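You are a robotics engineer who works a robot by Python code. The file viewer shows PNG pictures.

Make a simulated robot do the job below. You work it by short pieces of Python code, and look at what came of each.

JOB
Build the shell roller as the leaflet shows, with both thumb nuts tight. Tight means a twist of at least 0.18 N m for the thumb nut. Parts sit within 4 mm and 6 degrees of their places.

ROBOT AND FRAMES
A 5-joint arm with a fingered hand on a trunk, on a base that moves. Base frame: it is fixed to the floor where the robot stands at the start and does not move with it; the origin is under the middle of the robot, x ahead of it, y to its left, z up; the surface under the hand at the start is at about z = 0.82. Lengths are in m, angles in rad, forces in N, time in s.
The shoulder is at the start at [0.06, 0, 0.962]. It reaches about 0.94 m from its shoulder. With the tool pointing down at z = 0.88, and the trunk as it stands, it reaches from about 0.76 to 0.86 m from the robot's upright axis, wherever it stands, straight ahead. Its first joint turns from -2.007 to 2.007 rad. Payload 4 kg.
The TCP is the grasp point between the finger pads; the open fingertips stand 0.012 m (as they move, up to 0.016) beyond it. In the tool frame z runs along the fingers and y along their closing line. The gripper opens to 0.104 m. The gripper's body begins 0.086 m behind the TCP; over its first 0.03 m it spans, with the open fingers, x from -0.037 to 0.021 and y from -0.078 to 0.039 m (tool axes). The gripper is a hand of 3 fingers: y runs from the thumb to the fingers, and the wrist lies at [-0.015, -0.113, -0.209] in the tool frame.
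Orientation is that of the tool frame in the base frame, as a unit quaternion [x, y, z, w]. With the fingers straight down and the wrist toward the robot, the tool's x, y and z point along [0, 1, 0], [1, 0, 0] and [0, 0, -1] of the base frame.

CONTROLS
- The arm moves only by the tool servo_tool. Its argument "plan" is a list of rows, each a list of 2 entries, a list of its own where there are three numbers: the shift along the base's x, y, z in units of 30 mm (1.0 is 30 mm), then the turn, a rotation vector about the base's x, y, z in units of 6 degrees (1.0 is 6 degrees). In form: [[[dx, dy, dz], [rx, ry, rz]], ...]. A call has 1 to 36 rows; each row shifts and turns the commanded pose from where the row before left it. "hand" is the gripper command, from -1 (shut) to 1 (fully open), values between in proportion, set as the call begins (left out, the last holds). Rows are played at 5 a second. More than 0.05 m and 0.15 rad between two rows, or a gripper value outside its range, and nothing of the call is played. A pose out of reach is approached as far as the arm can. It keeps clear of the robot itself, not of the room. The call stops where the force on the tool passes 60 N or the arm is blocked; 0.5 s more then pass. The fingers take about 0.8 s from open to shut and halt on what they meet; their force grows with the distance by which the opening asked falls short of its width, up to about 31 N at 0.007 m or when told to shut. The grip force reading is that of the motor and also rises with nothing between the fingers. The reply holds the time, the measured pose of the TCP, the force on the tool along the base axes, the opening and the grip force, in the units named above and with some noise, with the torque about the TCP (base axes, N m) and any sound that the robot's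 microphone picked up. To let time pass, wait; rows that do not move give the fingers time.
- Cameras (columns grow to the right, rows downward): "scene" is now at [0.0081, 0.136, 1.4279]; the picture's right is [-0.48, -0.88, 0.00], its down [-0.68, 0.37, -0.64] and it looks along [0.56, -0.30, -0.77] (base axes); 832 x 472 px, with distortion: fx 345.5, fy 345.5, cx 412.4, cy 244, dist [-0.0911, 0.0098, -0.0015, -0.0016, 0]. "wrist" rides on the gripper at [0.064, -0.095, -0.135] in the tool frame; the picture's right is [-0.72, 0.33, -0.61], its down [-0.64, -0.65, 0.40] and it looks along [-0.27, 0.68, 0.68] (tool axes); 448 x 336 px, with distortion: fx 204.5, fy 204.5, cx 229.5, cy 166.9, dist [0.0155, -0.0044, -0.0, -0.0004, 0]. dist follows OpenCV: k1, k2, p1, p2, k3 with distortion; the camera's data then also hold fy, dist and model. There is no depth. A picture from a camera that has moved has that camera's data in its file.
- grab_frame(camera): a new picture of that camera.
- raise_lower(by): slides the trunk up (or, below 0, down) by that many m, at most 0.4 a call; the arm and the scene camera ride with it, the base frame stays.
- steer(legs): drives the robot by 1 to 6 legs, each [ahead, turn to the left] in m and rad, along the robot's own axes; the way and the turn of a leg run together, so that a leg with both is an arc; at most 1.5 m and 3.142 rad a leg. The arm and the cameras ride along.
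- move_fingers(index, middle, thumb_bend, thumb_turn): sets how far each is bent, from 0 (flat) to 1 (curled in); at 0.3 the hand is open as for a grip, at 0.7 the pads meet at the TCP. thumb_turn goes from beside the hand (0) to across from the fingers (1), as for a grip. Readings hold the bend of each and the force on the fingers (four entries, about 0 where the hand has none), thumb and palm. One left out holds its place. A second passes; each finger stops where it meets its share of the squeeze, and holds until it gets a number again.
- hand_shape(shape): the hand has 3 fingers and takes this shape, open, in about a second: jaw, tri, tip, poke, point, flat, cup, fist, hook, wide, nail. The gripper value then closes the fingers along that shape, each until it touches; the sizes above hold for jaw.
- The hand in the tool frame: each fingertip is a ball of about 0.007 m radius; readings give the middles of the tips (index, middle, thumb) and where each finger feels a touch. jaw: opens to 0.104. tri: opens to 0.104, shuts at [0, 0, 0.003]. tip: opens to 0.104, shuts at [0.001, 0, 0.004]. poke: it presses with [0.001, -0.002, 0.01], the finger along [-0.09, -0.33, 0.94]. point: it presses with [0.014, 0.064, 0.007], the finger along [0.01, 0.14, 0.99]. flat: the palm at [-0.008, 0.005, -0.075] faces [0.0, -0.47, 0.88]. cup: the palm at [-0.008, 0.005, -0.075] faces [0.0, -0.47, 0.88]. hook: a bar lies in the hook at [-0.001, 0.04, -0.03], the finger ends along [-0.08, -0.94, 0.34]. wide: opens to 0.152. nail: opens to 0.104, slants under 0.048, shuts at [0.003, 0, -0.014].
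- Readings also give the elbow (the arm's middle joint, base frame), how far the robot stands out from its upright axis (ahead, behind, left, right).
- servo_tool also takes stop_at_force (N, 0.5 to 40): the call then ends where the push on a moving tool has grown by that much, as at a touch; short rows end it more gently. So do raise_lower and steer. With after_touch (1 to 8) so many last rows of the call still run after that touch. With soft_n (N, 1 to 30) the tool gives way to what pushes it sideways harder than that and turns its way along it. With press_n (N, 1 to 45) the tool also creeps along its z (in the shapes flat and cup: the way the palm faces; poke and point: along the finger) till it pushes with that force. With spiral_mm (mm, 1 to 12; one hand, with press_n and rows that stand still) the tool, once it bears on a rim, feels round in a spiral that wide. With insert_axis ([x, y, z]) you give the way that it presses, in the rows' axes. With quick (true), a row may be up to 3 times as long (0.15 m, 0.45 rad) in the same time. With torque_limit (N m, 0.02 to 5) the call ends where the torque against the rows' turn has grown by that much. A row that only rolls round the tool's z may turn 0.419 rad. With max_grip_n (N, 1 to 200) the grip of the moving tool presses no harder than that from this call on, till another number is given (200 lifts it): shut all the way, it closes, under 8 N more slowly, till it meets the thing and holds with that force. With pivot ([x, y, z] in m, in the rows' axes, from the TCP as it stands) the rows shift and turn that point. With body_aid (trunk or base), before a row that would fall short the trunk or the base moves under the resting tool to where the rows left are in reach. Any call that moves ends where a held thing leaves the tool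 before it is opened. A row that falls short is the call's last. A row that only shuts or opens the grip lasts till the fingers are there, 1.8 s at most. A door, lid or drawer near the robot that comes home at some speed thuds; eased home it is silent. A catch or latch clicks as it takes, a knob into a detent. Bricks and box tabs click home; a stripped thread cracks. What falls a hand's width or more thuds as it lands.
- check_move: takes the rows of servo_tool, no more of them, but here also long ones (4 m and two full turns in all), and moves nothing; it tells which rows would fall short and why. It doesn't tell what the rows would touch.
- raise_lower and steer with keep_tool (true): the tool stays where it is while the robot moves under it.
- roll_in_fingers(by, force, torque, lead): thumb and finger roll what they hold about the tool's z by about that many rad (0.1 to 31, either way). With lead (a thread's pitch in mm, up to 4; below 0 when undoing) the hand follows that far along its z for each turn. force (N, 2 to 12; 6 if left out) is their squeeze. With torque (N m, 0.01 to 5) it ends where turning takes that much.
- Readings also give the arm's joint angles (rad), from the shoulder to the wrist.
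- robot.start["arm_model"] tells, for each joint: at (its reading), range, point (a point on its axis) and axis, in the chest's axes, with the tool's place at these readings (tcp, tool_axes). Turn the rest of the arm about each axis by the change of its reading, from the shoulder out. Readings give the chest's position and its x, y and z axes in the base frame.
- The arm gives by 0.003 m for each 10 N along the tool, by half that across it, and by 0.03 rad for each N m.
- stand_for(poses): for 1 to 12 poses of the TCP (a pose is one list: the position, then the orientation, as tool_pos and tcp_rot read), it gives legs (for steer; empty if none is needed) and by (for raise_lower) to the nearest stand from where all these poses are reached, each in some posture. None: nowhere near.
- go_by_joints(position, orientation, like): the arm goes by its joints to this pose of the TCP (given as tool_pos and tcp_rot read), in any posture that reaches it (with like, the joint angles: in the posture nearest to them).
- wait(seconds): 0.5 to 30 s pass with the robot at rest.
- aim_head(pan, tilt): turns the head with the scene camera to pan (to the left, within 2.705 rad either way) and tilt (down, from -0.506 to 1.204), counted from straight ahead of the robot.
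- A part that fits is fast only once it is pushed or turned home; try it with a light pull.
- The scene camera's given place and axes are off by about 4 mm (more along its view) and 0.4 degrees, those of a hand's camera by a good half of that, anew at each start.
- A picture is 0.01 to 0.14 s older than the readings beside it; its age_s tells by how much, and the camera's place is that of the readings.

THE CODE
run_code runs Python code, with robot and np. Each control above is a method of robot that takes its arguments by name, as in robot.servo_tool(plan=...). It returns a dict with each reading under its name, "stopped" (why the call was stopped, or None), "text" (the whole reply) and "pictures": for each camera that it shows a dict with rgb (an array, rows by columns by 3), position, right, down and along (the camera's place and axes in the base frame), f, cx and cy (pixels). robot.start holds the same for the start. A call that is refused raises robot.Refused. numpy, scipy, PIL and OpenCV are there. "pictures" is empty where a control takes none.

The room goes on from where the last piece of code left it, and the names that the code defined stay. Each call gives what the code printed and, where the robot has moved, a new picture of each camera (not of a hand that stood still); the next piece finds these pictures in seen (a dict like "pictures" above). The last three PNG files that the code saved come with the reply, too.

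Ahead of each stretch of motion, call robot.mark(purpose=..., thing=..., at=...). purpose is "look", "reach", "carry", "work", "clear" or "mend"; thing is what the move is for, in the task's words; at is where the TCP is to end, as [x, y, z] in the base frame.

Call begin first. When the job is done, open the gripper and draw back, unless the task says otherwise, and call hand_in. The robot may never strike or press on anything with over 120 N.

Request:
begin()

```text
The code runs in /workdir/runs/start0.
t: 0.0
tool_pos: [0.589, -0.3299, 1.0202]
tcp_rot: [0.883, 0.47, 0.003, -0.003]
wrist_force: [-0.5, -0.3, -0.8]
torque: [0.0, -0.02, -0.02]
gripper_width: 0.1035
gripper_force: 0.1
shape: jaw
bend: [0.3, 0.3, 0.3, 0.97]
finger forces: [0.1, 0.0, 0.0, 0.1, 0.1, 0.1]
fingertips: [[0.0057, 0.0587, 0.0032], [-0.0109, 0.0589, 0.0044], [0.0004, -0.0591, 0.0018]]
joint angles: [0.583, 0.363, 0.0, 1.421, 0.0, 0.712, 0.014]
elbow: [0.1921, -0.0799, 1.2672]
trunk travel left (down, up): [-0.475, 0.515]
robot x, y, heading: [0.0, -0.0025, 0.002]
stands out: [0.652, 0.286, 0.326, 0.389]
chest position: [0.0008, -0.0004, 0.9641]
chest axes: [[1.0, 0.0, 0.0], [0.0, 1.0, 0.0], [0.0, 0.0, 1.0]]
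head pan, tilt: [-0.497, 0.88]
at 0 s; pictures: scene, wrist
```

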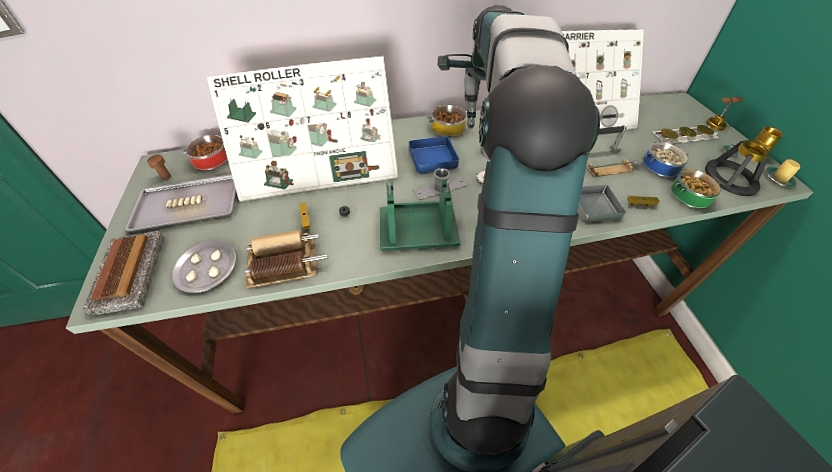

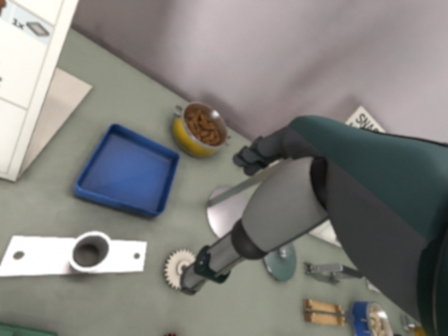

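```python
from PIL import Image
import cv2, json
print({k:(v if k!='pictures' else list(v)) for k,v in robot.start.items()})
s=robot.start['pictures']['scene']
print({k:v for k,v in s.items() if k!='rgb'})
def crop(p,box,sc,name):
    rgb=p['rgb'] if isinstance(p,dict) else p
    im=Image.fromarray(np.asarray(rgb).astype(np.uint8)).crop(box)
    im=im.resize((int(im.width*sc),int(im.height*sc)),Image.BICUBIC); im.save(name)
crop(s,(200,45,410,210),6,'a.png')
crop(s,(230,130,510,300),5,'b.png')
```

```text
{'stopped': None, 'text': 't: 0.0\ntool_pos: [0.589, -0.3299, 1.0202]\ntcp_rot: [0.883, 0.47, 0.003, -0.003]\nwrist_force: [-0.5, -0.3, -0.8]\ntorque: [0.0, -0.02, -0.02]\ngripper_width: 0.1035\ngripper_force: 0.1\nshape: jaw\nbend: [0.3, 0.3, 0.3, 0.97]\nfinger forces: [0.1, 0.0, 0.0, 0.1, 0.1, 0.1]\nfingertips: [[0.0057, 0.0587, 0.0032], [-0.0109, 0.0589, 0.0044], [0.0004, -0.0591, 0.0018]]\njoint angles: [0.583, 0.363, 0.0, 1.421, 0.0, 0.712, 0.014]\nelbow: [0.1921, -0.0799, 1.2672]\ntrunk travel left (down, up): [-0.475, 0.515]\nrobot x, y, heading: [0.0, -0.0025, 0.002]\nstands out: [0.652, 0.286, 0.326, 0.389]\nchest position: [0.0008, -0.0004, 0.9641]\nchest axes: [[1.0, 0.0, 0.0], [0.0, 1.0, 0.0], [0.0, 0.0, 1.0]]\nhead pan, tilt: [-0.497, 0.88]', 't': 0.0, 'tool_pos': [0.589, -0.3299, 1.0202], 'tcp_rot': [0.883, 0.47, 0.003, -0.003], 'wrist_force': [-0.5, -0.3, -0.8], 'torque': [0.0, -0.02, -0.02], 'gripper_width': 0.1035, 'gripper_force': 0.1, 'shape': 'jaw', 'bend': [0.3, 0.3, 0.3, 0.97], 'finger forces': [0.1, 0.0, 0.0, 0.1, 0.1, 0.1], 'fingertips': [[0.0057, 0.0587, 0.0032], [-0.0109, 0.0589, 0.0044], [0.0004, -0.0591, 0.0018]], 'joint angles': [0.583, 0.363, 0.0, 1.421, 0.0, 0.712, 0.014], 'elbow': [0.1921, -0.0799, 1.2672], 'trunk travel left (down, up)':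 [-0.475, 0.515], 'robot x, y, heading': [0.0, -0.0025, 0.002], 'stands out': [0.652, 0.286, 0.326, 0.389], 'chest position': [0.0008, -0.0004, 0.9641], 'chest axes': [[1.0, 0.0, 0.0], [0.0, 1.0, 0.0], [0.0, 0.0, 1.0]], 'head pan, tilt': [-0.497, 0.88], 'pictures': ['scene', 'wrist'], 'arm_model': {'at': [0.58242, 0.36233, 0.0, 1.42157, 0.0, 0.71192, 0.01431], 'range': [[-1.95477, 1.95477], [-0.31416, 2.70526], [0.0, 0.0], [0.03491, 2.56563], [0.0, 0.0], [-2.00713, 2.00713], [-3.00197, 3.00197]], 'point': [[0.06, 0.0, -0.1019], [0.06, 0.0, -0.0019], [0.0901, -0.0198, 0.0933], [0.1896, -0.0854, 0.3022], [0.2888, -0.1507, 0.3147], [0.4857, -0.2804, 0.2637], [0.5209, -0.3035, 0.2078]], 'axis': [[0.0, 0.0, -1.0], [0.55, 0.8351, 0.0], [0.0, 0.0, 0.0], [0.55, 0.8351, 0.0], [0.0, 0.0, 0.0], [0.55, 0.8351, 0.0], [0.5026, -0.331, -0.7986]], 'slides': [False, False, False, False, False, False, False], 'tcp': [0.5892, -0.3298, 0.0546], 'tool_axes': [[0.5595, 0.8288, 0.0086], [0.8288, -0.5595, 0.0], [0.0048, 0.0071, -1.0]]}}
{'position': array([0.0081, 0.136 , 1.4279]), 'right': array([-0.4765, -0.8792,  0.    ]), 'down': array([-0.6777,  0.3673, -0.637 ]), 'along': array([ 0.5601, -0.3035, -0.7708]), 'f': 345.5, 'cx': 412.4, 'cy': 244.0, 'fy': 345.5, 'dist': array([-0.0911,  0.0098, -0.0015, -0.0016,  0.    ]), 'model': 'radial', 'age_s': 0.028}
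at 0 s; pictures: a.png, b.png
```

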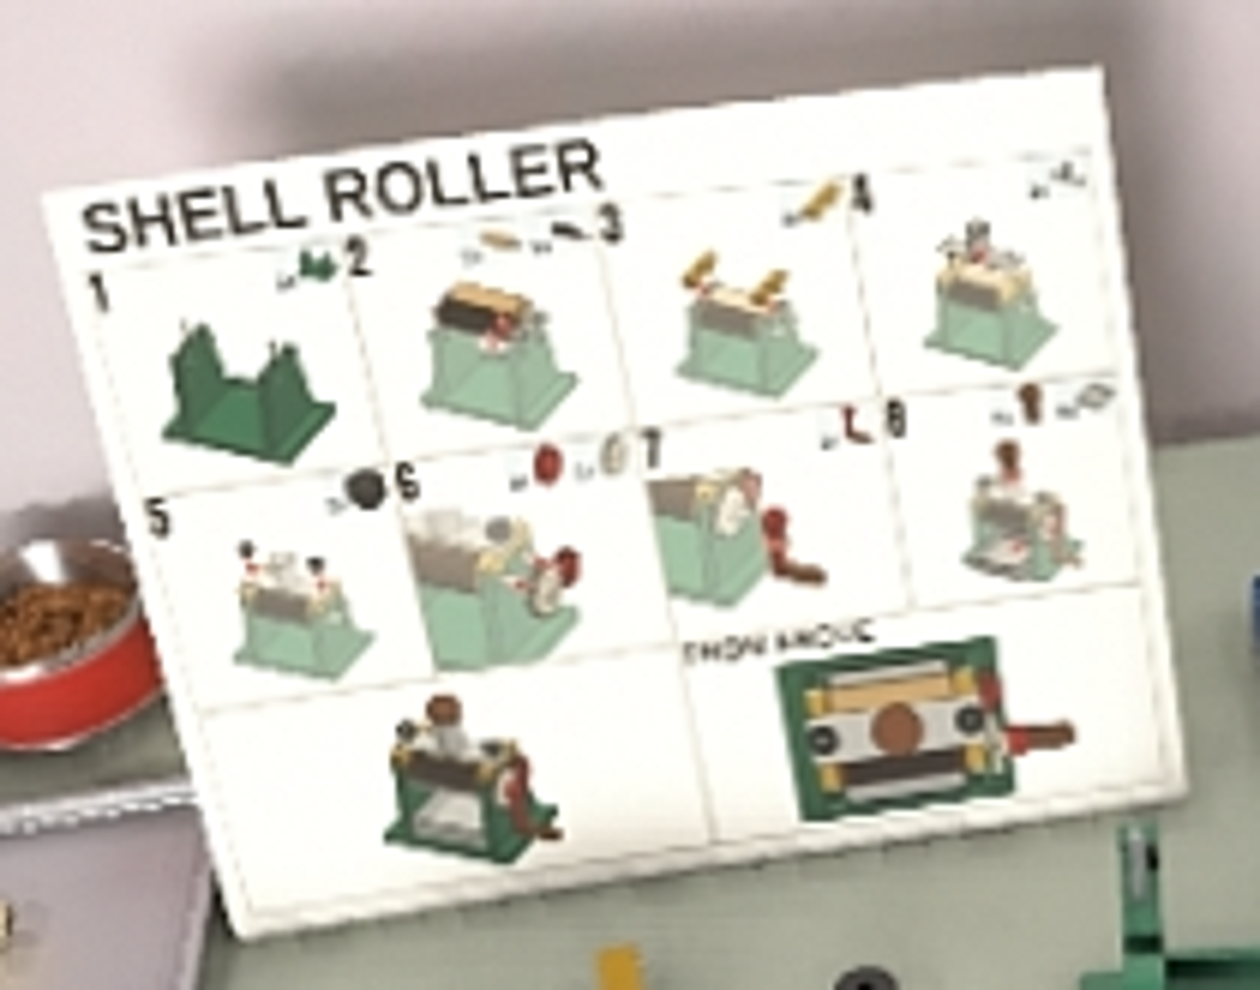

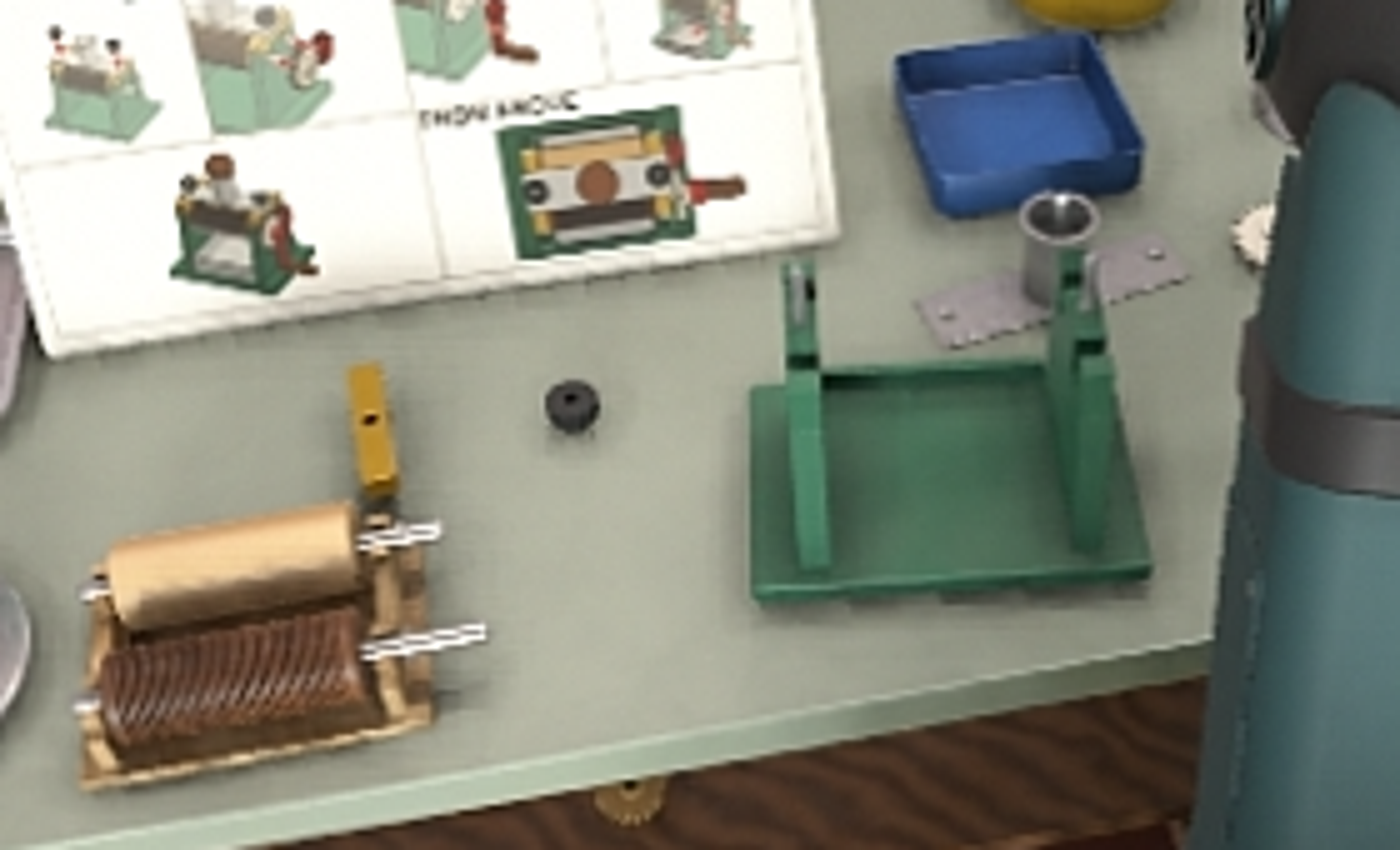

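```python
from scipy.spatial.transform import Rotation as Rot
def K(p): return np.array([[p['f'],0,p['cx']],[0,p.get('fy',p['f']),p['cy']],[0,0,1.]])
def RC(p): return np.array([p['right'],p['down'],p['along']],float)
def ray(p,uv):
    n=cv2.undistortPointsIter(np.array(uv,float).reshape(-1,1,2),K(p),np.array(p['dist'],float),None,None,(cv2.TERM_CRITERIA_COUNT,40,0)).reshape(-1,2)
    d=np.c_[n,np.ones(len(n))]@RC(p)
    return d/np.linalg.norm(d,axis=1,keepdims=True)
def bp(p,uv,z=0.82):
    d=ray(p,uv); o=np.array(p['position'],float)
    r=o+d*((z-o[2])/d[:,2])[:,None]
    return r[0] if np.ndim(uv)==1 else r
def proj(p,X):
    X=np.array(X,float); one=X.ndim==1
    c=(X.reshape(-1,3)-p['position'])@RC(p).T
    uv,_=cv2.projectPoints(c,np.zeros(3),np.zeros(3),K(p),np.array(p['dist'],float))
    uv=uv.reshape(-1,2)
    return uv[0] if one else uv
def stack(cam,n=6):
    ps=[robot.grab_frame(camera=cam)['pictures'][cam] for i in range(n)]
    p=dict(ps[-1]); p['rgb']=np.mean([np.asarray(q['rgb'],float) for q in ps],0)
    for k in ['position','right','down','along']: p[k]=np.mean([q[k] for q in ps],0)
    return p
np.set_printoptions(precision=4,suppress=True)
S0=stack('scene',8); W0=stack('wrist',6)
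for n,uv in dict(tblFL=(67,328),tblFR=(812,195),tblBL=(142,153),tblBR=(690,91),baseFL=(381,250),baseFR=(460,245),baseBL=(380,208),nut=(344,213),cap=(305,218),roll=(280,265),leafL=(240,201),leafR=(397,178),pusher=(158,175),tray=(433,160),tray2=(603,208),cap2=(643,205),hop=(441,189)).items():
    print(n,bp(S0,uv))
crop(S0,(200,45,410,210),6,'a.png')
crop(S0,(560,80,832,240),5,'b.png')
crop(W0,(0,0,448,336),3,'c.png')
```

```text
tblFL [0.5898 0.6319 0.82  ]
tblFR [ 0.034  -1.2703  0.82  ]
tblBL [1.1828 0.4697 0.82  ]
tblBR [ 0.6208 -1.5032  0.82  ]
baseFL [ 0.4681 -0.0329  0.82  ]
baseFR [ 0.3954 -0.1975  0.82  ]
baseBL [ 0.5911 -0.0878  0.82  ]
nut [ 0.6179 -0.002   0.82  ]
cap [0.648 0.089 0.82 ]
roll [0.5356 0.1812 0.82  ]
leafL [0.7914 0.2226 0.82  ]
leafR [ 0.6744 -0.1775  0.82  ]
pusher [1.0302 0.4233 0.82  ]
tray [ 0.6969 -0.3047  0.82  ]
tray2 [ 0.3205 -0.5941  0.82  ]
cap2 [ 0.2755 -0.7043  0.82  ]
hop [ 0.5792 -0.2593  0.82  ]
at 0 s; pictures: a.png, b.png, c.png
```

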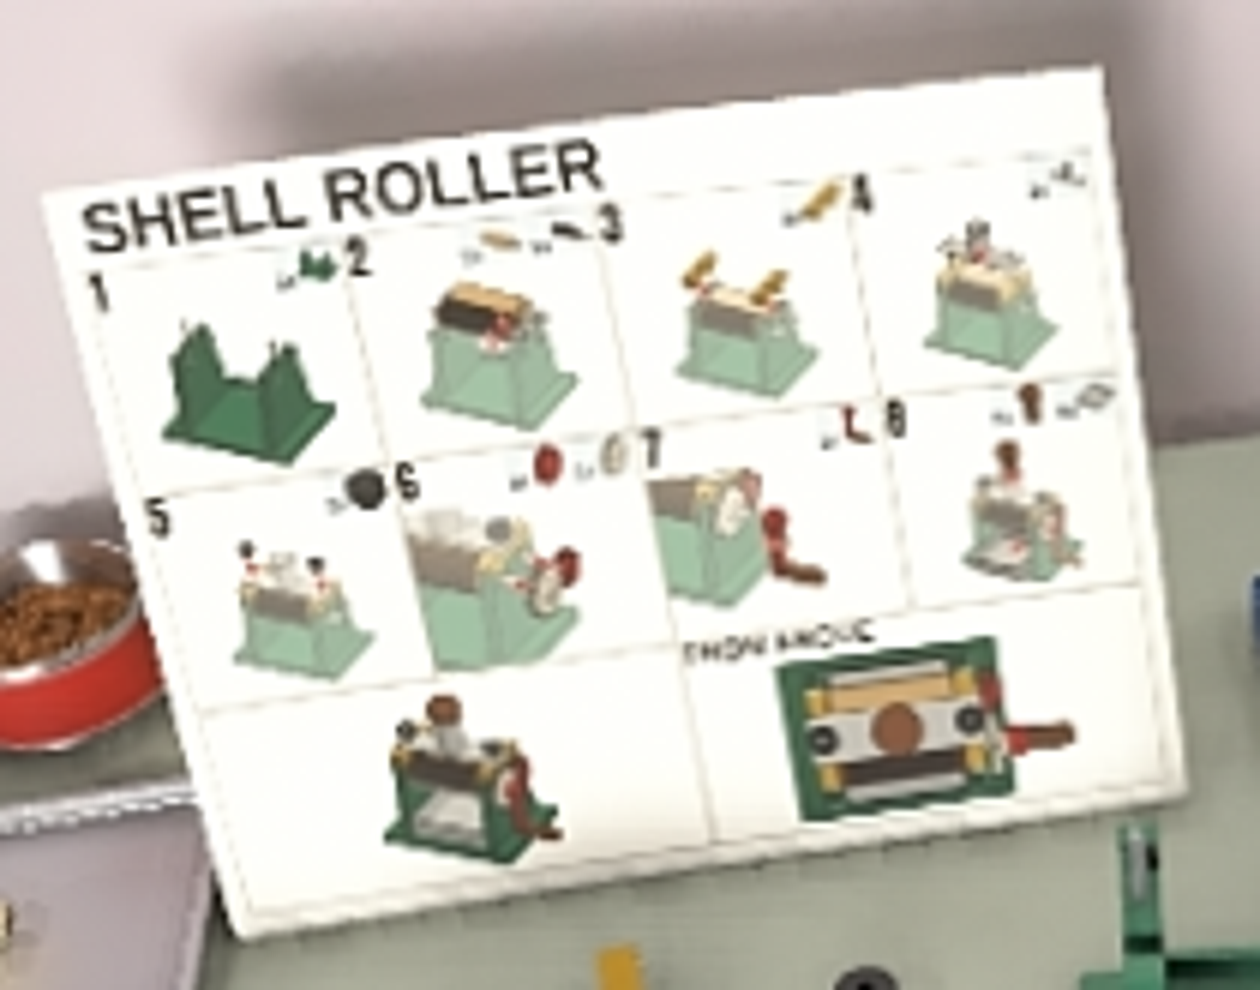

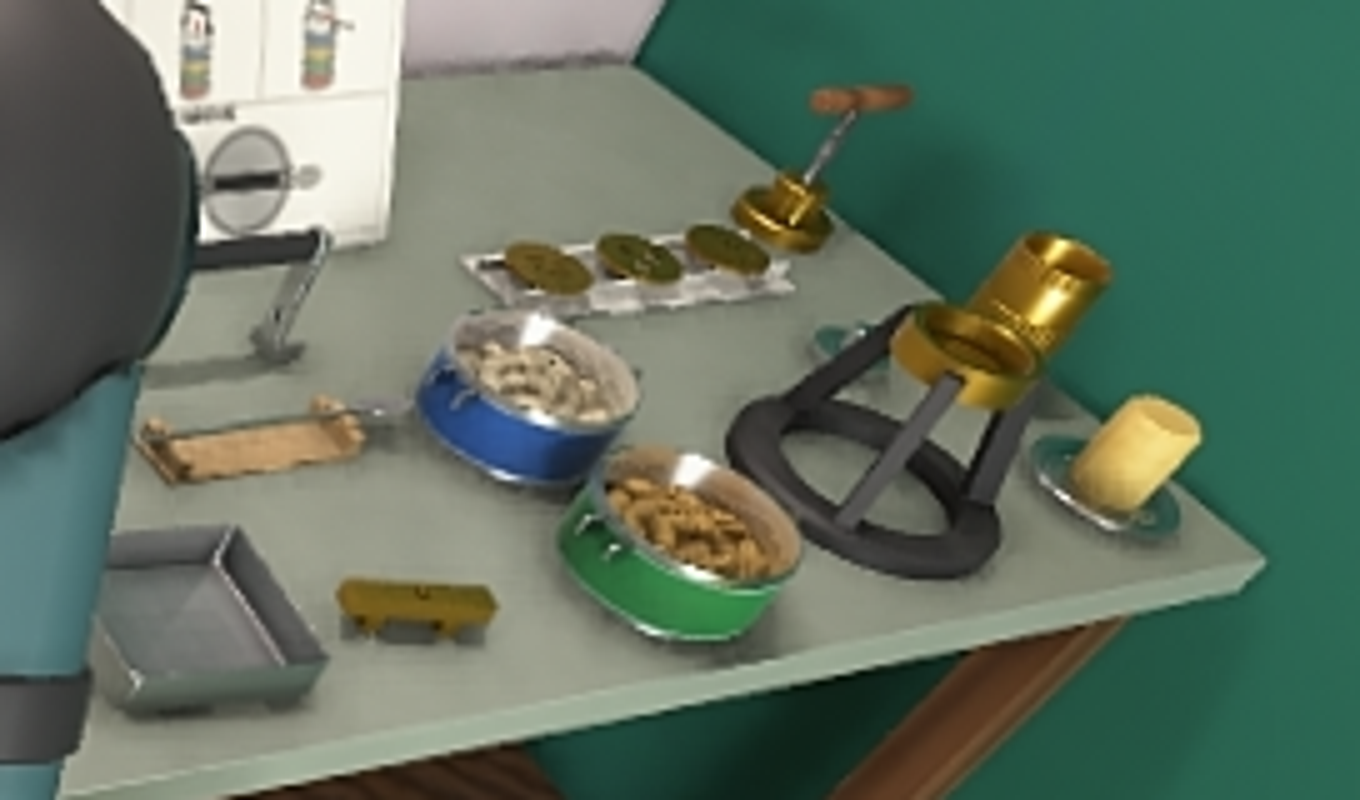

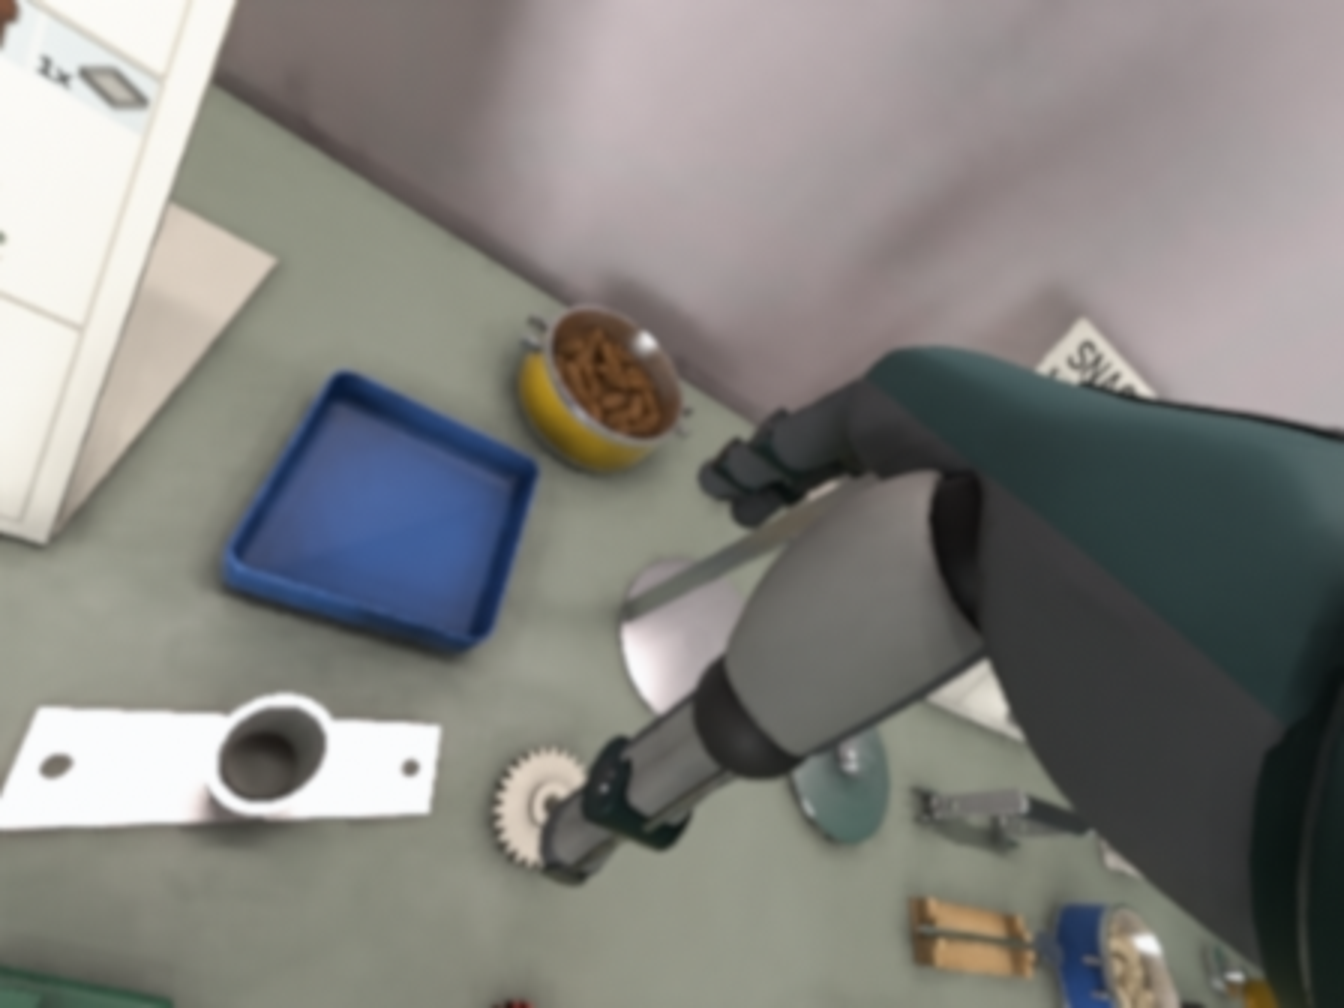

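```python
AM=robot.start['arm_model']
JI=[0,1,3,5,6]
q0=np.array(AM['at'])[JI]; JP=np.array(AM['point'])[JI]; JA=np.array(AM['axis'])[JI]; JR=np.array(AM['range'])[JI]
JA=JA/np.linalg.norm(JA,axis=1,keepdims=True)
T0p=np.array(AM['tcp']); 
TA=np.array(AM['tool_axes']); print(TA, Rot.from_quat(robot.start['tcp_rot']).as_matrix())
T0R=Rot.from_matrix(TA.T).as_matrix()
def fk_chest(q,pts=False):
    R=np.eye(3); t=np.zeros(3); out=[]
    for i in range(5):
        out.append(R@JP[i]+t)
        Ri=Rot.from_rotvec(JA[i]*(q[i]-q0[i])).as_matrix()
        t=R@(JP[i]-Ri@JP[i])+t; R=R@Ri
    if pts: return R@T0p+t,R@T0R,out
    return R@T0p+t,R@T0R
print(fk_chest(np.zeros(5),True))
print('roll axis in tool',T0R.T@JA[4],'wrist in tool',T0R.T@(JP[3]-T0p),T0R.T@(JP[4]-T0p))
from scipy.optimize import least_squares
def Rdown(yaw): # tool y along heading yaw
    y=np.array([np.cos(yaw),np.sin(yaw),0]); z=np.array([0,0,-1.]); return np.c_[np.cross(y,z),y,z]
def ik_chest(p,R,qi=None,wr=0.3):
    qi=q0 if qi is None else qi
    f=lambda q:(lambda a:np.r_[a[0]-p,wr*Rot.from_matrix(a[1]@R.T).as_rotvec()])(fk_chest(q))
    r=least_squares(f,np.clip(qi,JR[:,0]+1e-3,JR[:,1]-1e-3),bounds=(JR[:,0],JR[:,1]))
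    return r.x,np.linalg.norm(r.fun[:3]),np.linalg.norm(r.fun[3:])/wr
for dz in [0,0.1,0.2,0.3]:
    for r in [0.35,0.4,0.45,0.5,0.6,0.7,0.8,0.85]:
        q,e,er=ik_chest(np.array([r,0,0.85-0.9641-dz]),Rdown(0))
        print(dz,r,q,round(e,4),round(er,3))
```

```text
[[ 0.5595  0.8288  0.0086]
 [ 0.8288 -0.5595  0.    ]
 [ 0.0048  0.0071 -1.    ]] [[ 0.5585  0.8295  0.0025]
 [ 0.8295 -0.5585  0.0081]
 [ 0.0081 -0.0025 -1.    ]]
(array([0.0953, 0.0151, 0.9275]), array([[ 0.    , -0.7987,  0.6018],
       [ 1.    ,  0.    , -0.    ],
       [ 0.    ,  0.6018,  0.7987]]), [array([ 0.06  ,  0.    , -0.1019]), array([ 0.06  ,  0.    , -0.0019]), array([ 0.0973, -0.    ,  0.3375]), array([ 0.06  , -0.    ,  0.6921]), array([0.06  , 0.    , 0.7621])])
roll axis in tool [0.     0.6018 0.7987] wrist in tool [-0.0152 -0.1134 -0.2092] [-0.0151 -0.0713 -0.1533]
0 0.35 [ 0.0372 -0.2627  2.5656  0.302  -0.0384] 0.0415 0.111
0 0.4 [ 0.0333 -0.1743  2.5656  0.1411 -0.0301] 0.014 0.042
0 0.45 [ 0.0305 -0.0615  2.4897  0.0679 -0.0252] 0.0024 0.018
0 0.5 [ 0.0281  0.0719  2.3366  0.0876 -0.0232] 0.002 0.017
0 0.6 [ 0.0242  0.3166  2.0015  0.1779 -0.0198] 0.0014 0.015
0 0.7 [ 0.0211  0.564   1.6075  0.3245 -0.0172] 0.001 0.013
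0 0.8 [ 0.0187  0.866   1.0772  0.5528 -0.0152] 0.0008 0.011
0 0.85 [ 0.0177  1.1101  0.6224  0.7634 -0.0143] 0.0007 0.011
0.1 0.35 [ 0.0369  0.1764  2.5656 -0.0955 -0.0404] 0.0593 0.152
0.1 0.4 [ 0.0331  0.2148  2.5656 -0.2166 -0.0318] 0.028 0.071
0.1 0.45 [ 0.0305  0.2568  2.5419 -0.3026 -0.0252] 0.0024 0.018
0.1 0.5 [ 0.0281  0.3443  2.3828 -0.231  -0.0232] 0.002 0.017
0.1 0.6 [ 0.0242  0.526   2.0414 -0.0714 -0.0198] 0.0014 0.015
0.1 0.7 [ 0.0211  0.7314  1.6468  0.1178 -0.0172] 0.001 0.013
0.1 0.8 [ 0.0187  0.9987  1.1272  0.3701 -0.0152] 0.0008 0.011
0.1 0.85 [ 0.0177  1.2116  0.7111  0.5733 -0.0143] 0.0007 0.011
0.2 0.35 [ 0.0354  0.6769  2.5656 -0.6555 -0.0349] 0.0519 0.093
0.2 0.4 [ 0.0328  0.6383  2.5656 -0.6804 -0.0289] 0.0164 0.034
0.2 0.45 [ 0.0305  0.6352  2.4839 -0.623  -0.0252] 0.0024 0.018
0.2 0.5 [ 0.0281  0.6688  2.3313 -0.504  -0.0232] 0.002 0.017
0.2 0.6 [ 0.0242  0.7794  1.9969 -0.2803 -0.0198] 0.0014 0.015
0.2 0.7 [ 0.0211  0.9417  1.6028 -0.0485 -0.0172] 0.001 0.013
0.2 0.8 [ 0.0187  1.1856  1.0711  0.2393 -0.0152] 0.0008 0.011
0.2 0.85 [ 0.0177  1.4096  0.6106  0.4757 -0.0143] 0.0007 0.011
0.3 0.35 [ 0.0359  1.0868  2.5656 -1.1561 -0.0301] 0.0037 0.022
0.3 0.4 [ 0.0331  1.0251  2.4554 -0.9844 -0.0275] 0.0029 0.02
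0.3 0.45 [ 0.0305  0.9973  2.3295 -0.8307 -0.0252] 0.0024 0.018
0.3 0.5 [ 0.0281  0.9958  2.1901 -0.6898 -0.0232] 0.002 0.017
0.3 0.6 [ 0.0242  1.0534  1.8699 -0.4273 -0.0198] 0.0014 0.015
0.3 0.7 [ 0.0211  1.1835  1.4733 -0.1608 -0.0172] 0.001 0.013
0.3 0.8 [ 0.0187  1.4289  0.8898  0.1772 -0.0152] 0.0008 0.011
0.3 0.85 [ 0.0177  1.7553  0.2146  0.5144 -0.0137] 0.0064 0.016
at 0 s; pictures: none, as the robot has not moved
```

```python
from PIL import ImageDraw
def zoom(p,box,sc,name,pts=None,lines=None,grid=10,gamma=1.0):
    rgb=np.asarray(p['rgb'],float); rgb=255*(np.clip(rgb,0,255)/255)**gamma
    x0,y0,x1,y1=box
    M=np.array([[sc,0,-(x0-0.5)*sc-0.5],[0,sc,-(y0-0.5)*sc-0.5]],float)
    a=cv2.warpAffine(rgb.astype(np.float32),M,(int((x1-x0)*sc),int((y1-y0)*sc)),flags=cv2.INTER_CUBIC)
    im=Image.fromarray(np.clip(a,0,255).astype(np.uint8)); d=ImageDraw.Draw(im)
    T=lambda u:((u[0]-x0+0.5)*sc-0.5,(u[1]-y0+0.5)*sc-0.5)
    if grid:
        for x in range(int(np.ceil(x0/grid))*grid,x1,grid):
            X=T((x,0))[0]; d.line([(X,0),(X,8)],fill=(255,0,255)); d.text((X+2,8),str(x),fill=(255,0,255))
            for y in range(int(np.ceil(y0/grid))*grid,y1,grid):
                Y=T((0,y))[1]; d.ellipse([X-1,Y-1,X+1,Y+1],fill=(255,0,255))
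        for y in range(int(np.ceil(y0/grid))*grid,y1,grid):
            Y=T((0,y))[1]; d.line([(0,Y),(8,Y)],fill=(255,0,255)); d.text((10,Y-5),str(y),fill=(255,0,255))
    if pts is not None:
        for u in proj(p,np.array(pts).reshape(-1,3)):
            X,Y=T(u); d.line([(X-5,Y),(X+5,Y)],fill=(255,0,0)); d.line([(X,Y-5),(X,Y+5)],fill=(255,0,0))
    if lines is not None:
        for L in lines:
            L=np.array(L,float)
            if ((L-p['position'])@np.array(p['along'])).min()<0.02: continue
            d.line([T(u) for u in proj(p,L)],fill=(255,40,0),width=1)
    im.save(name)
zoom(S0,(370,160,480,260),11,'a.png',gamma=0.8)
zoom(S0,(235,195,360,295),10,'b.png',gamma=0.8)
zoom(S0,(130,140,240,240),9,'c.png',gamma=0.8)
```

```text
at 0 s; pictures: a.png, b.png, c.png
```

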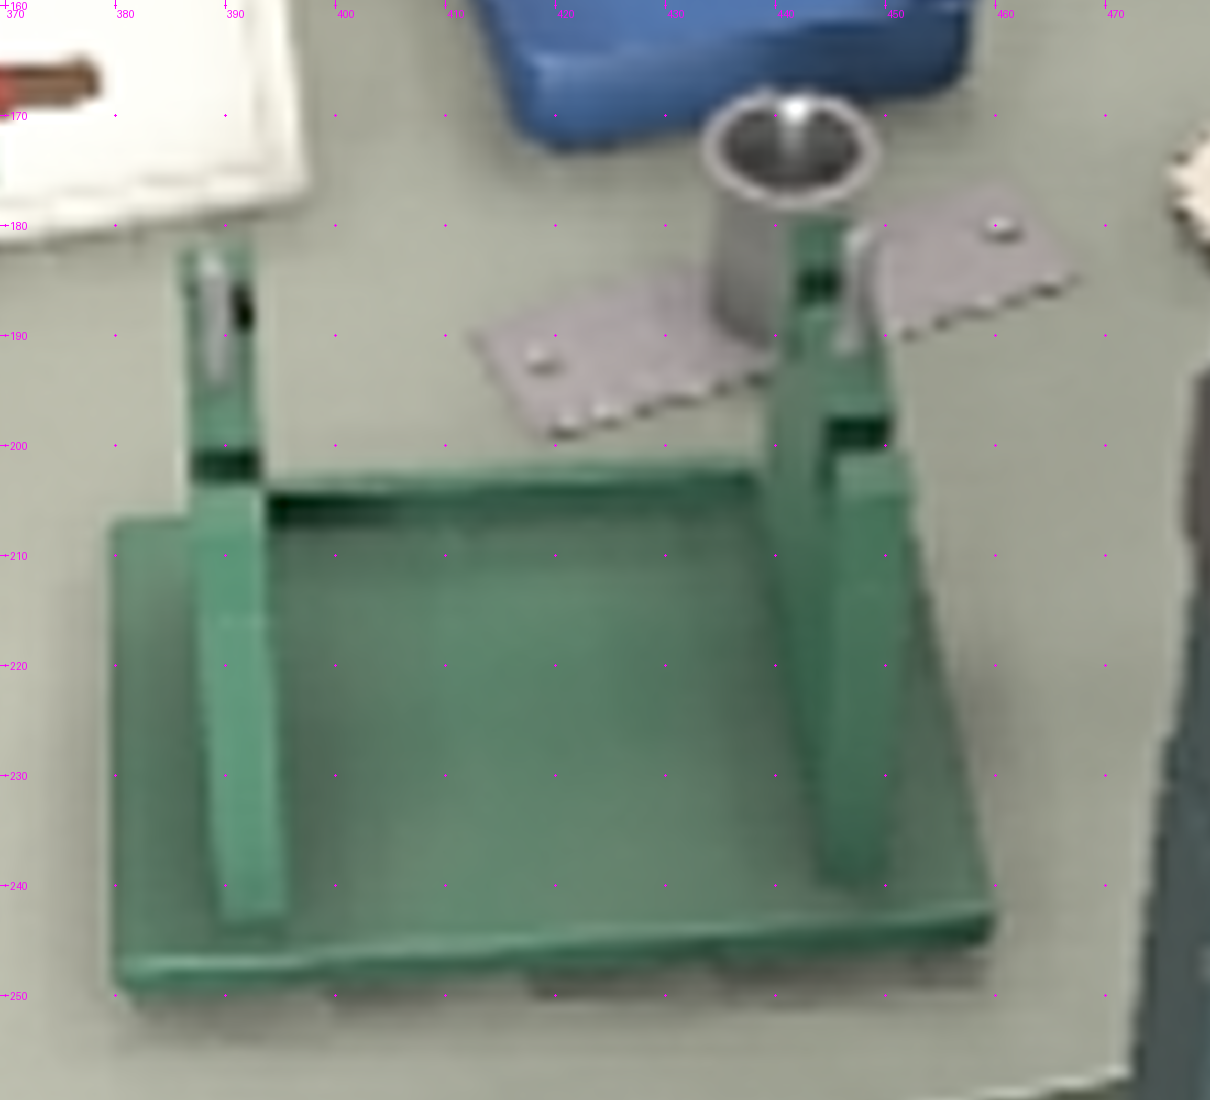

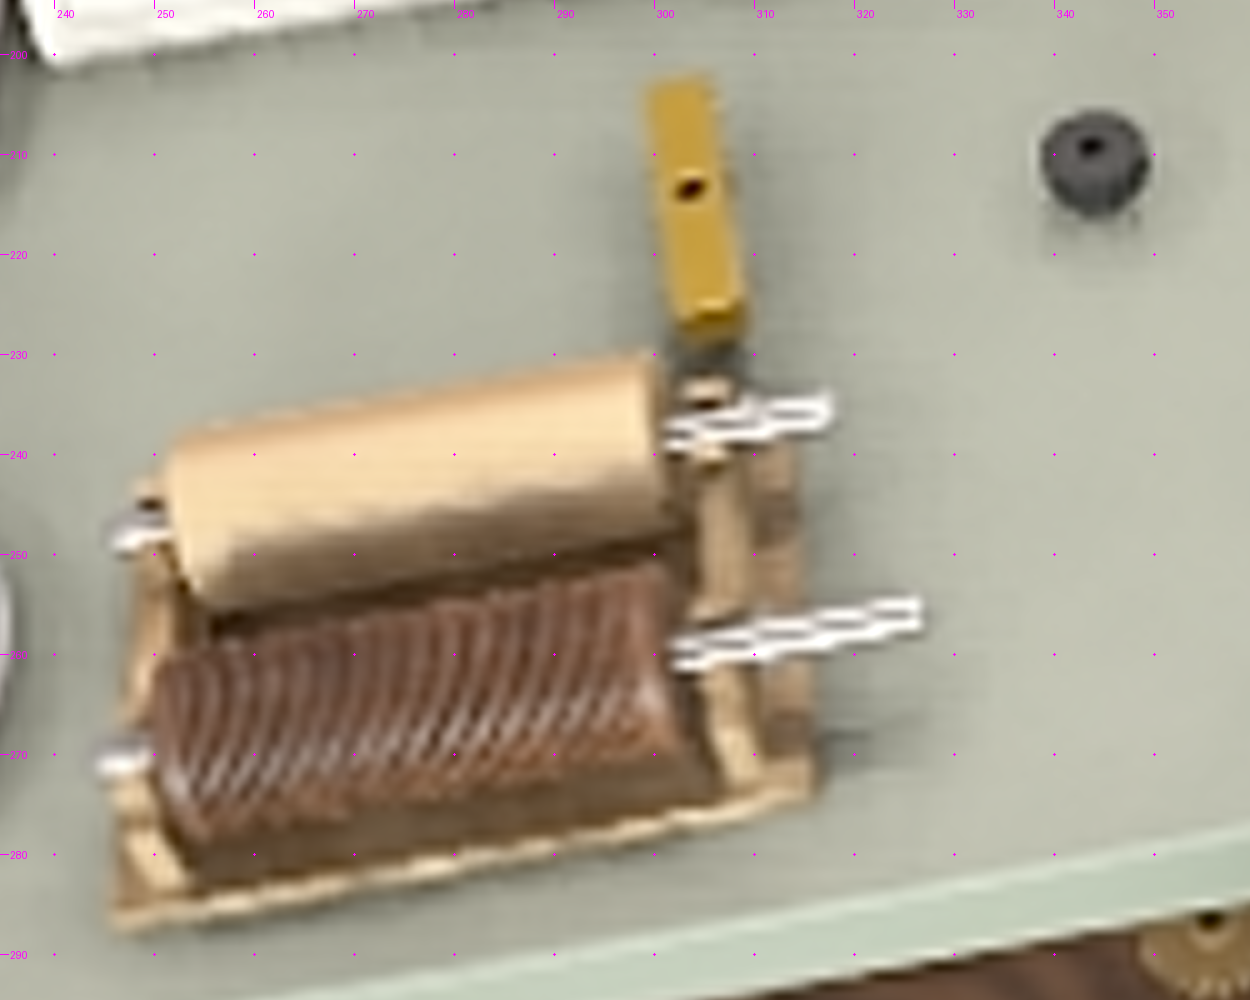

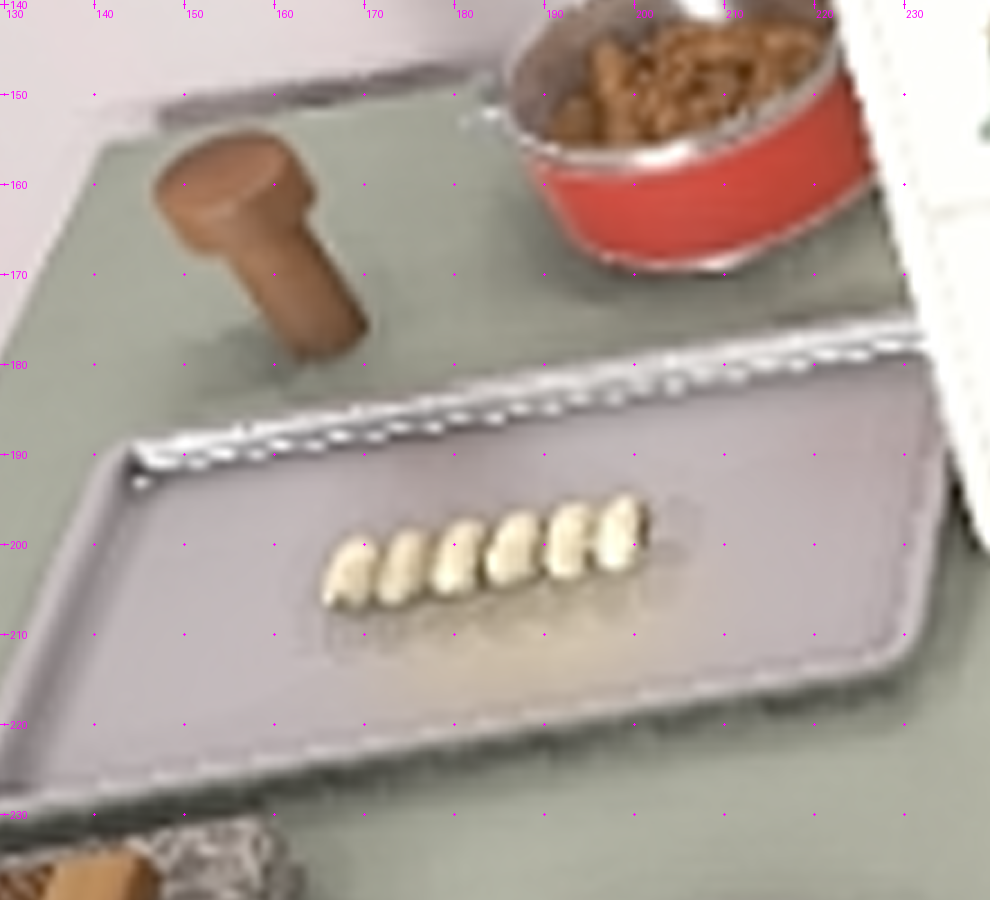

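```python
from scipy.spatial.transform import Slerp
ST=dict(robot.start)
def upd(r):
    global ST
    ST=r; return r
def cur():
    return np.array(ST['tool_pos'],float),Rot.from_quat(ST['tcp_rot']).as_matrix()
def chest():
    A=np.array(ST['chest axes'],float); h=np.arctan2(A[0,1],A[0,0])
    return np.array(ST['chest position'],float),Rot.from_rotvec([0,0,h]).as_matrix()
def qcur(): return np.array(ST['joint angles'],float)[JI]
def fk(q,ch=None,pts=False):
    c,A=ch or chest(); a=fk_chest(q,True)
    if pts: return A@a[0]+c,A@a[1],[A@x+c for x in a[2]]
    return A@a[0]+c,A@a[1]
def ik(p,R,qi=None,ch=None,wr=0.01):
    c,A=ch or chest()
    return ik_chest(A.T@(np.array(p)-c),A.T@R,qcur() if qi is None else qi,wr)
def shoulder(ch=None):
    c,A=ch or chest(); return c+A@JP[1]
def Rtool(yaw,pitch=0,tilt=0):
    # pitch>0: fingers lean forward (away along yaw); tilt: about the pinch line y
    R=Rdown(yaw)
    return R@Rot.from_rotvec([-pitch,0,0]).as_matrix()@Rot.from_rotvec([0,tilt,0]).as_matrix()
def yaw_for(p,pitch=0,ch=None):
    s=shoulder(ch); d=np.array(p)[:2]-s[:2]
    return np.arctan2(d[1],d[0])+np.arcsin(0.0151/np.linalg.norm(d))*(-1)
def Rnat(p,pitch=0,ch=None): return Rtool(yaw_for(p,pitch,ch),pitch)
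def rows_from(poses,p0=None,R0=None):
    if p0 is None: p0,R0=cur()
    rows=[]
    for p,R in poses:
        rows.append([((p-p0)/0.03).tolist(),(Rot.from_matrix(R@R0.T).as_rotvec()/np.radians(6)).tolist()]); p0,R0=p,R
    return rows
def path(wps,step=0.035,astep=0.11,ease=True,feas=True,smooth=0.02,start=None):
    p0,R0=start or cur()
    P=[p0]+[np.array(w[0],float) for w in wps]; Rs=[R0]+[w[1] for w in wps]
    L=[max(np.linalg.norm(P[i+1]-P[i])/step,Rot.from_matrix(Rs[i+1]@Rs[i].T).magnitude()/astep,1e-4) for i in range(len(wps))]
    S=np.r_[0,np.cumsum(L)]; sl=Slerp(S,Rot.from_matrix(np.array(Rs)))
    n=max(1,int(np.ceil(S[-1]+(1.5 if ease else 0)-1e-6)))
    w=np.ones(n)
    if ease and n>=4: w[0]=w[-1]=0.45; w[1]=w[-2]=0.8
    s=np.minimum(np.cumsum(w)/w.sum()*S[-1],S[-1])
    out=[]; q=qcur(); worst=[0,0]
    for k,si in enumerate(s):
        hw=min(smooth/step,si,S[-1]-si); ss=np.linspace(si-hw,si+hw,7)
        p=np.array([np.interp(ss,S,np.array(P)[:,j]).mean() for j in range(3)]); R=sl(si).as_matrix()
        if feas:
            q,e,er=ik(p,R,q); R=fk(q)[1]; worst=[max(worst[0],e),max(worst[1],er)]
        out.append((p,R))
    path.q=q; path.worst=worst
    return out
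def show(r,keys=('t','tool_pos','wrist_force','torque','gripper_width','gripper_force','finger forces','joint angles','robot x, y, heading','stopped')):
    print(' | '.join(f"{k}: {r.get(k)}" for k in keys))
    known=[k+':' for k in r]
    ex=[l for l in r['text'].split('\n') if not any(l.startswith(k) for k in known)]
    if ex: print('  TEXT:',ex)
print(Rtool(0,0.5)[:,2], ik([0.6,0,0.9],Rnat([0.6,0,0.9])))
pA=np.array([0.50,-0.06,1.03])
ps=path([(pA,Rnat(pA))]); print(len(ps),path.q,path.worst)
print(robot.check_move(plan=rows_from(ps))['text'])
print('leaflet top rays', bp(S0,(207,77),1.08),bp(S0,(384,56),1.08),bp(S0,(207,77),1.1),bp(S0,(384,56),1.1))
print('wall floor',bp(S0,[(640,268),(708,382),(240,412),(660,312),(20,345),(85,320)],0.0))
```

```text
[ 0.4794  0.     -0.8776] (array([ 0.0274,  0.2327,  1.9546,  0.3086, -0.    ]), np.float64(5.199164114805769e-09), np.float64(4.9036809222594244e-05))
10 [ 0.1691 -0.1721  2.0275  0.6405 -0.    ] [np.float64(2.2873714008302235e-06), np.float64(0.020941673544451776)]
every row is in reach
fingertips at the last pose, as now bent (base frame): [[0.558, -0.064, 1.027], [0.556, -0.08, 1.026], [0.442, -0.05, 1.027]]
leaflet top rays [0.9447 0.1826 1.08  ] [ 0.8279 -0.2283  1.08  ] [0.8909 0.1799 1.1   ] [ 0.7807 -0.2074  1.1   ]
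wall floor [[ 0.3253 -1.4063  0.    ]
 [-0.2483 -1.1821  0.    ]
 [ 0.6113  0.5827  0.    ]
 [ 0.0964 -1.2771  0.    ]
 [ 1.3836  1.5329  0.    ]
 [ 1.3804  1.2123  0.    ]]
at 0 s; pictures: scene, wrist
```

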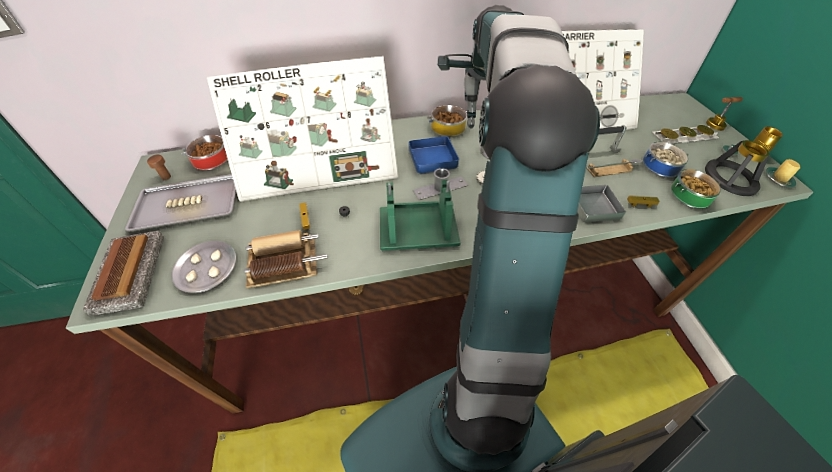

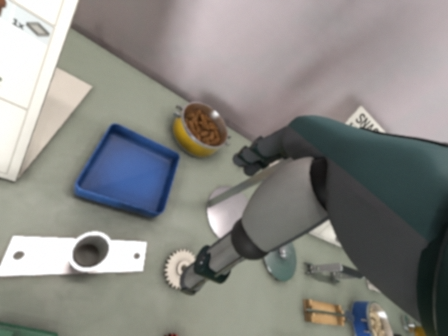

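```python
PICS={'S0':S0,'W0':W0}
def servo(poses,**kw):
    rows=rows_from(poses)
    r=upd(robot.servo_tool(plan=rows,**kw)); show(r)
    p,R=cur(); print('  err',(p-poses[-1][0])*1000,np.degrees(Rot.from_matrix(R@poses[-1][1].T).as_rotvec()))
    return r
pA=np.array([0.48,-0.15,1.015])
robot.mark(purpose='reach',thing='smooth roller (passing over the frame)',at=pA.tolist())
servo(path([(pA,Rnat(pA))]))
PICS['W1']=W1=stack('wrist',5); PICS['S1']=S1=stack('scene',5)
print(ST['chest position'],fk(qcur())[0])
zoom(W1,(0,0,448,336),3,'a.png',grid=20)
zoom(S1,(440,120,680,260),5.5,'b.png')
```

```text
t: 2.7 | tool_pos: [0.4795, -0.1488, 1.0168] | wrist_force: [0.0, 0.5, -0.3] | torque: [-0.03, 0.03, 0.0] | gripper_width: 0.1035 | gripper_force: 0.0 | finger forces: [0.0, 0.1, 0.0, 0.0, 0.0, 0.0] | joint angles: [0.374, -0.161, 0.0, 2.061, 0.0, 0.59, 0.003] | robot x, y, heading: [0.0, -0.0025, 0.002] | stopped: None
  err [-0.5  1.2  1.8] [ 0.1314 -0.1906 -0.0167]
[0.0008, -0.0004, 0.9641] [ 0.4805 -0.1487  1.0153]
at 3 s; pictures: scene, wrist, a.png, b.png
```

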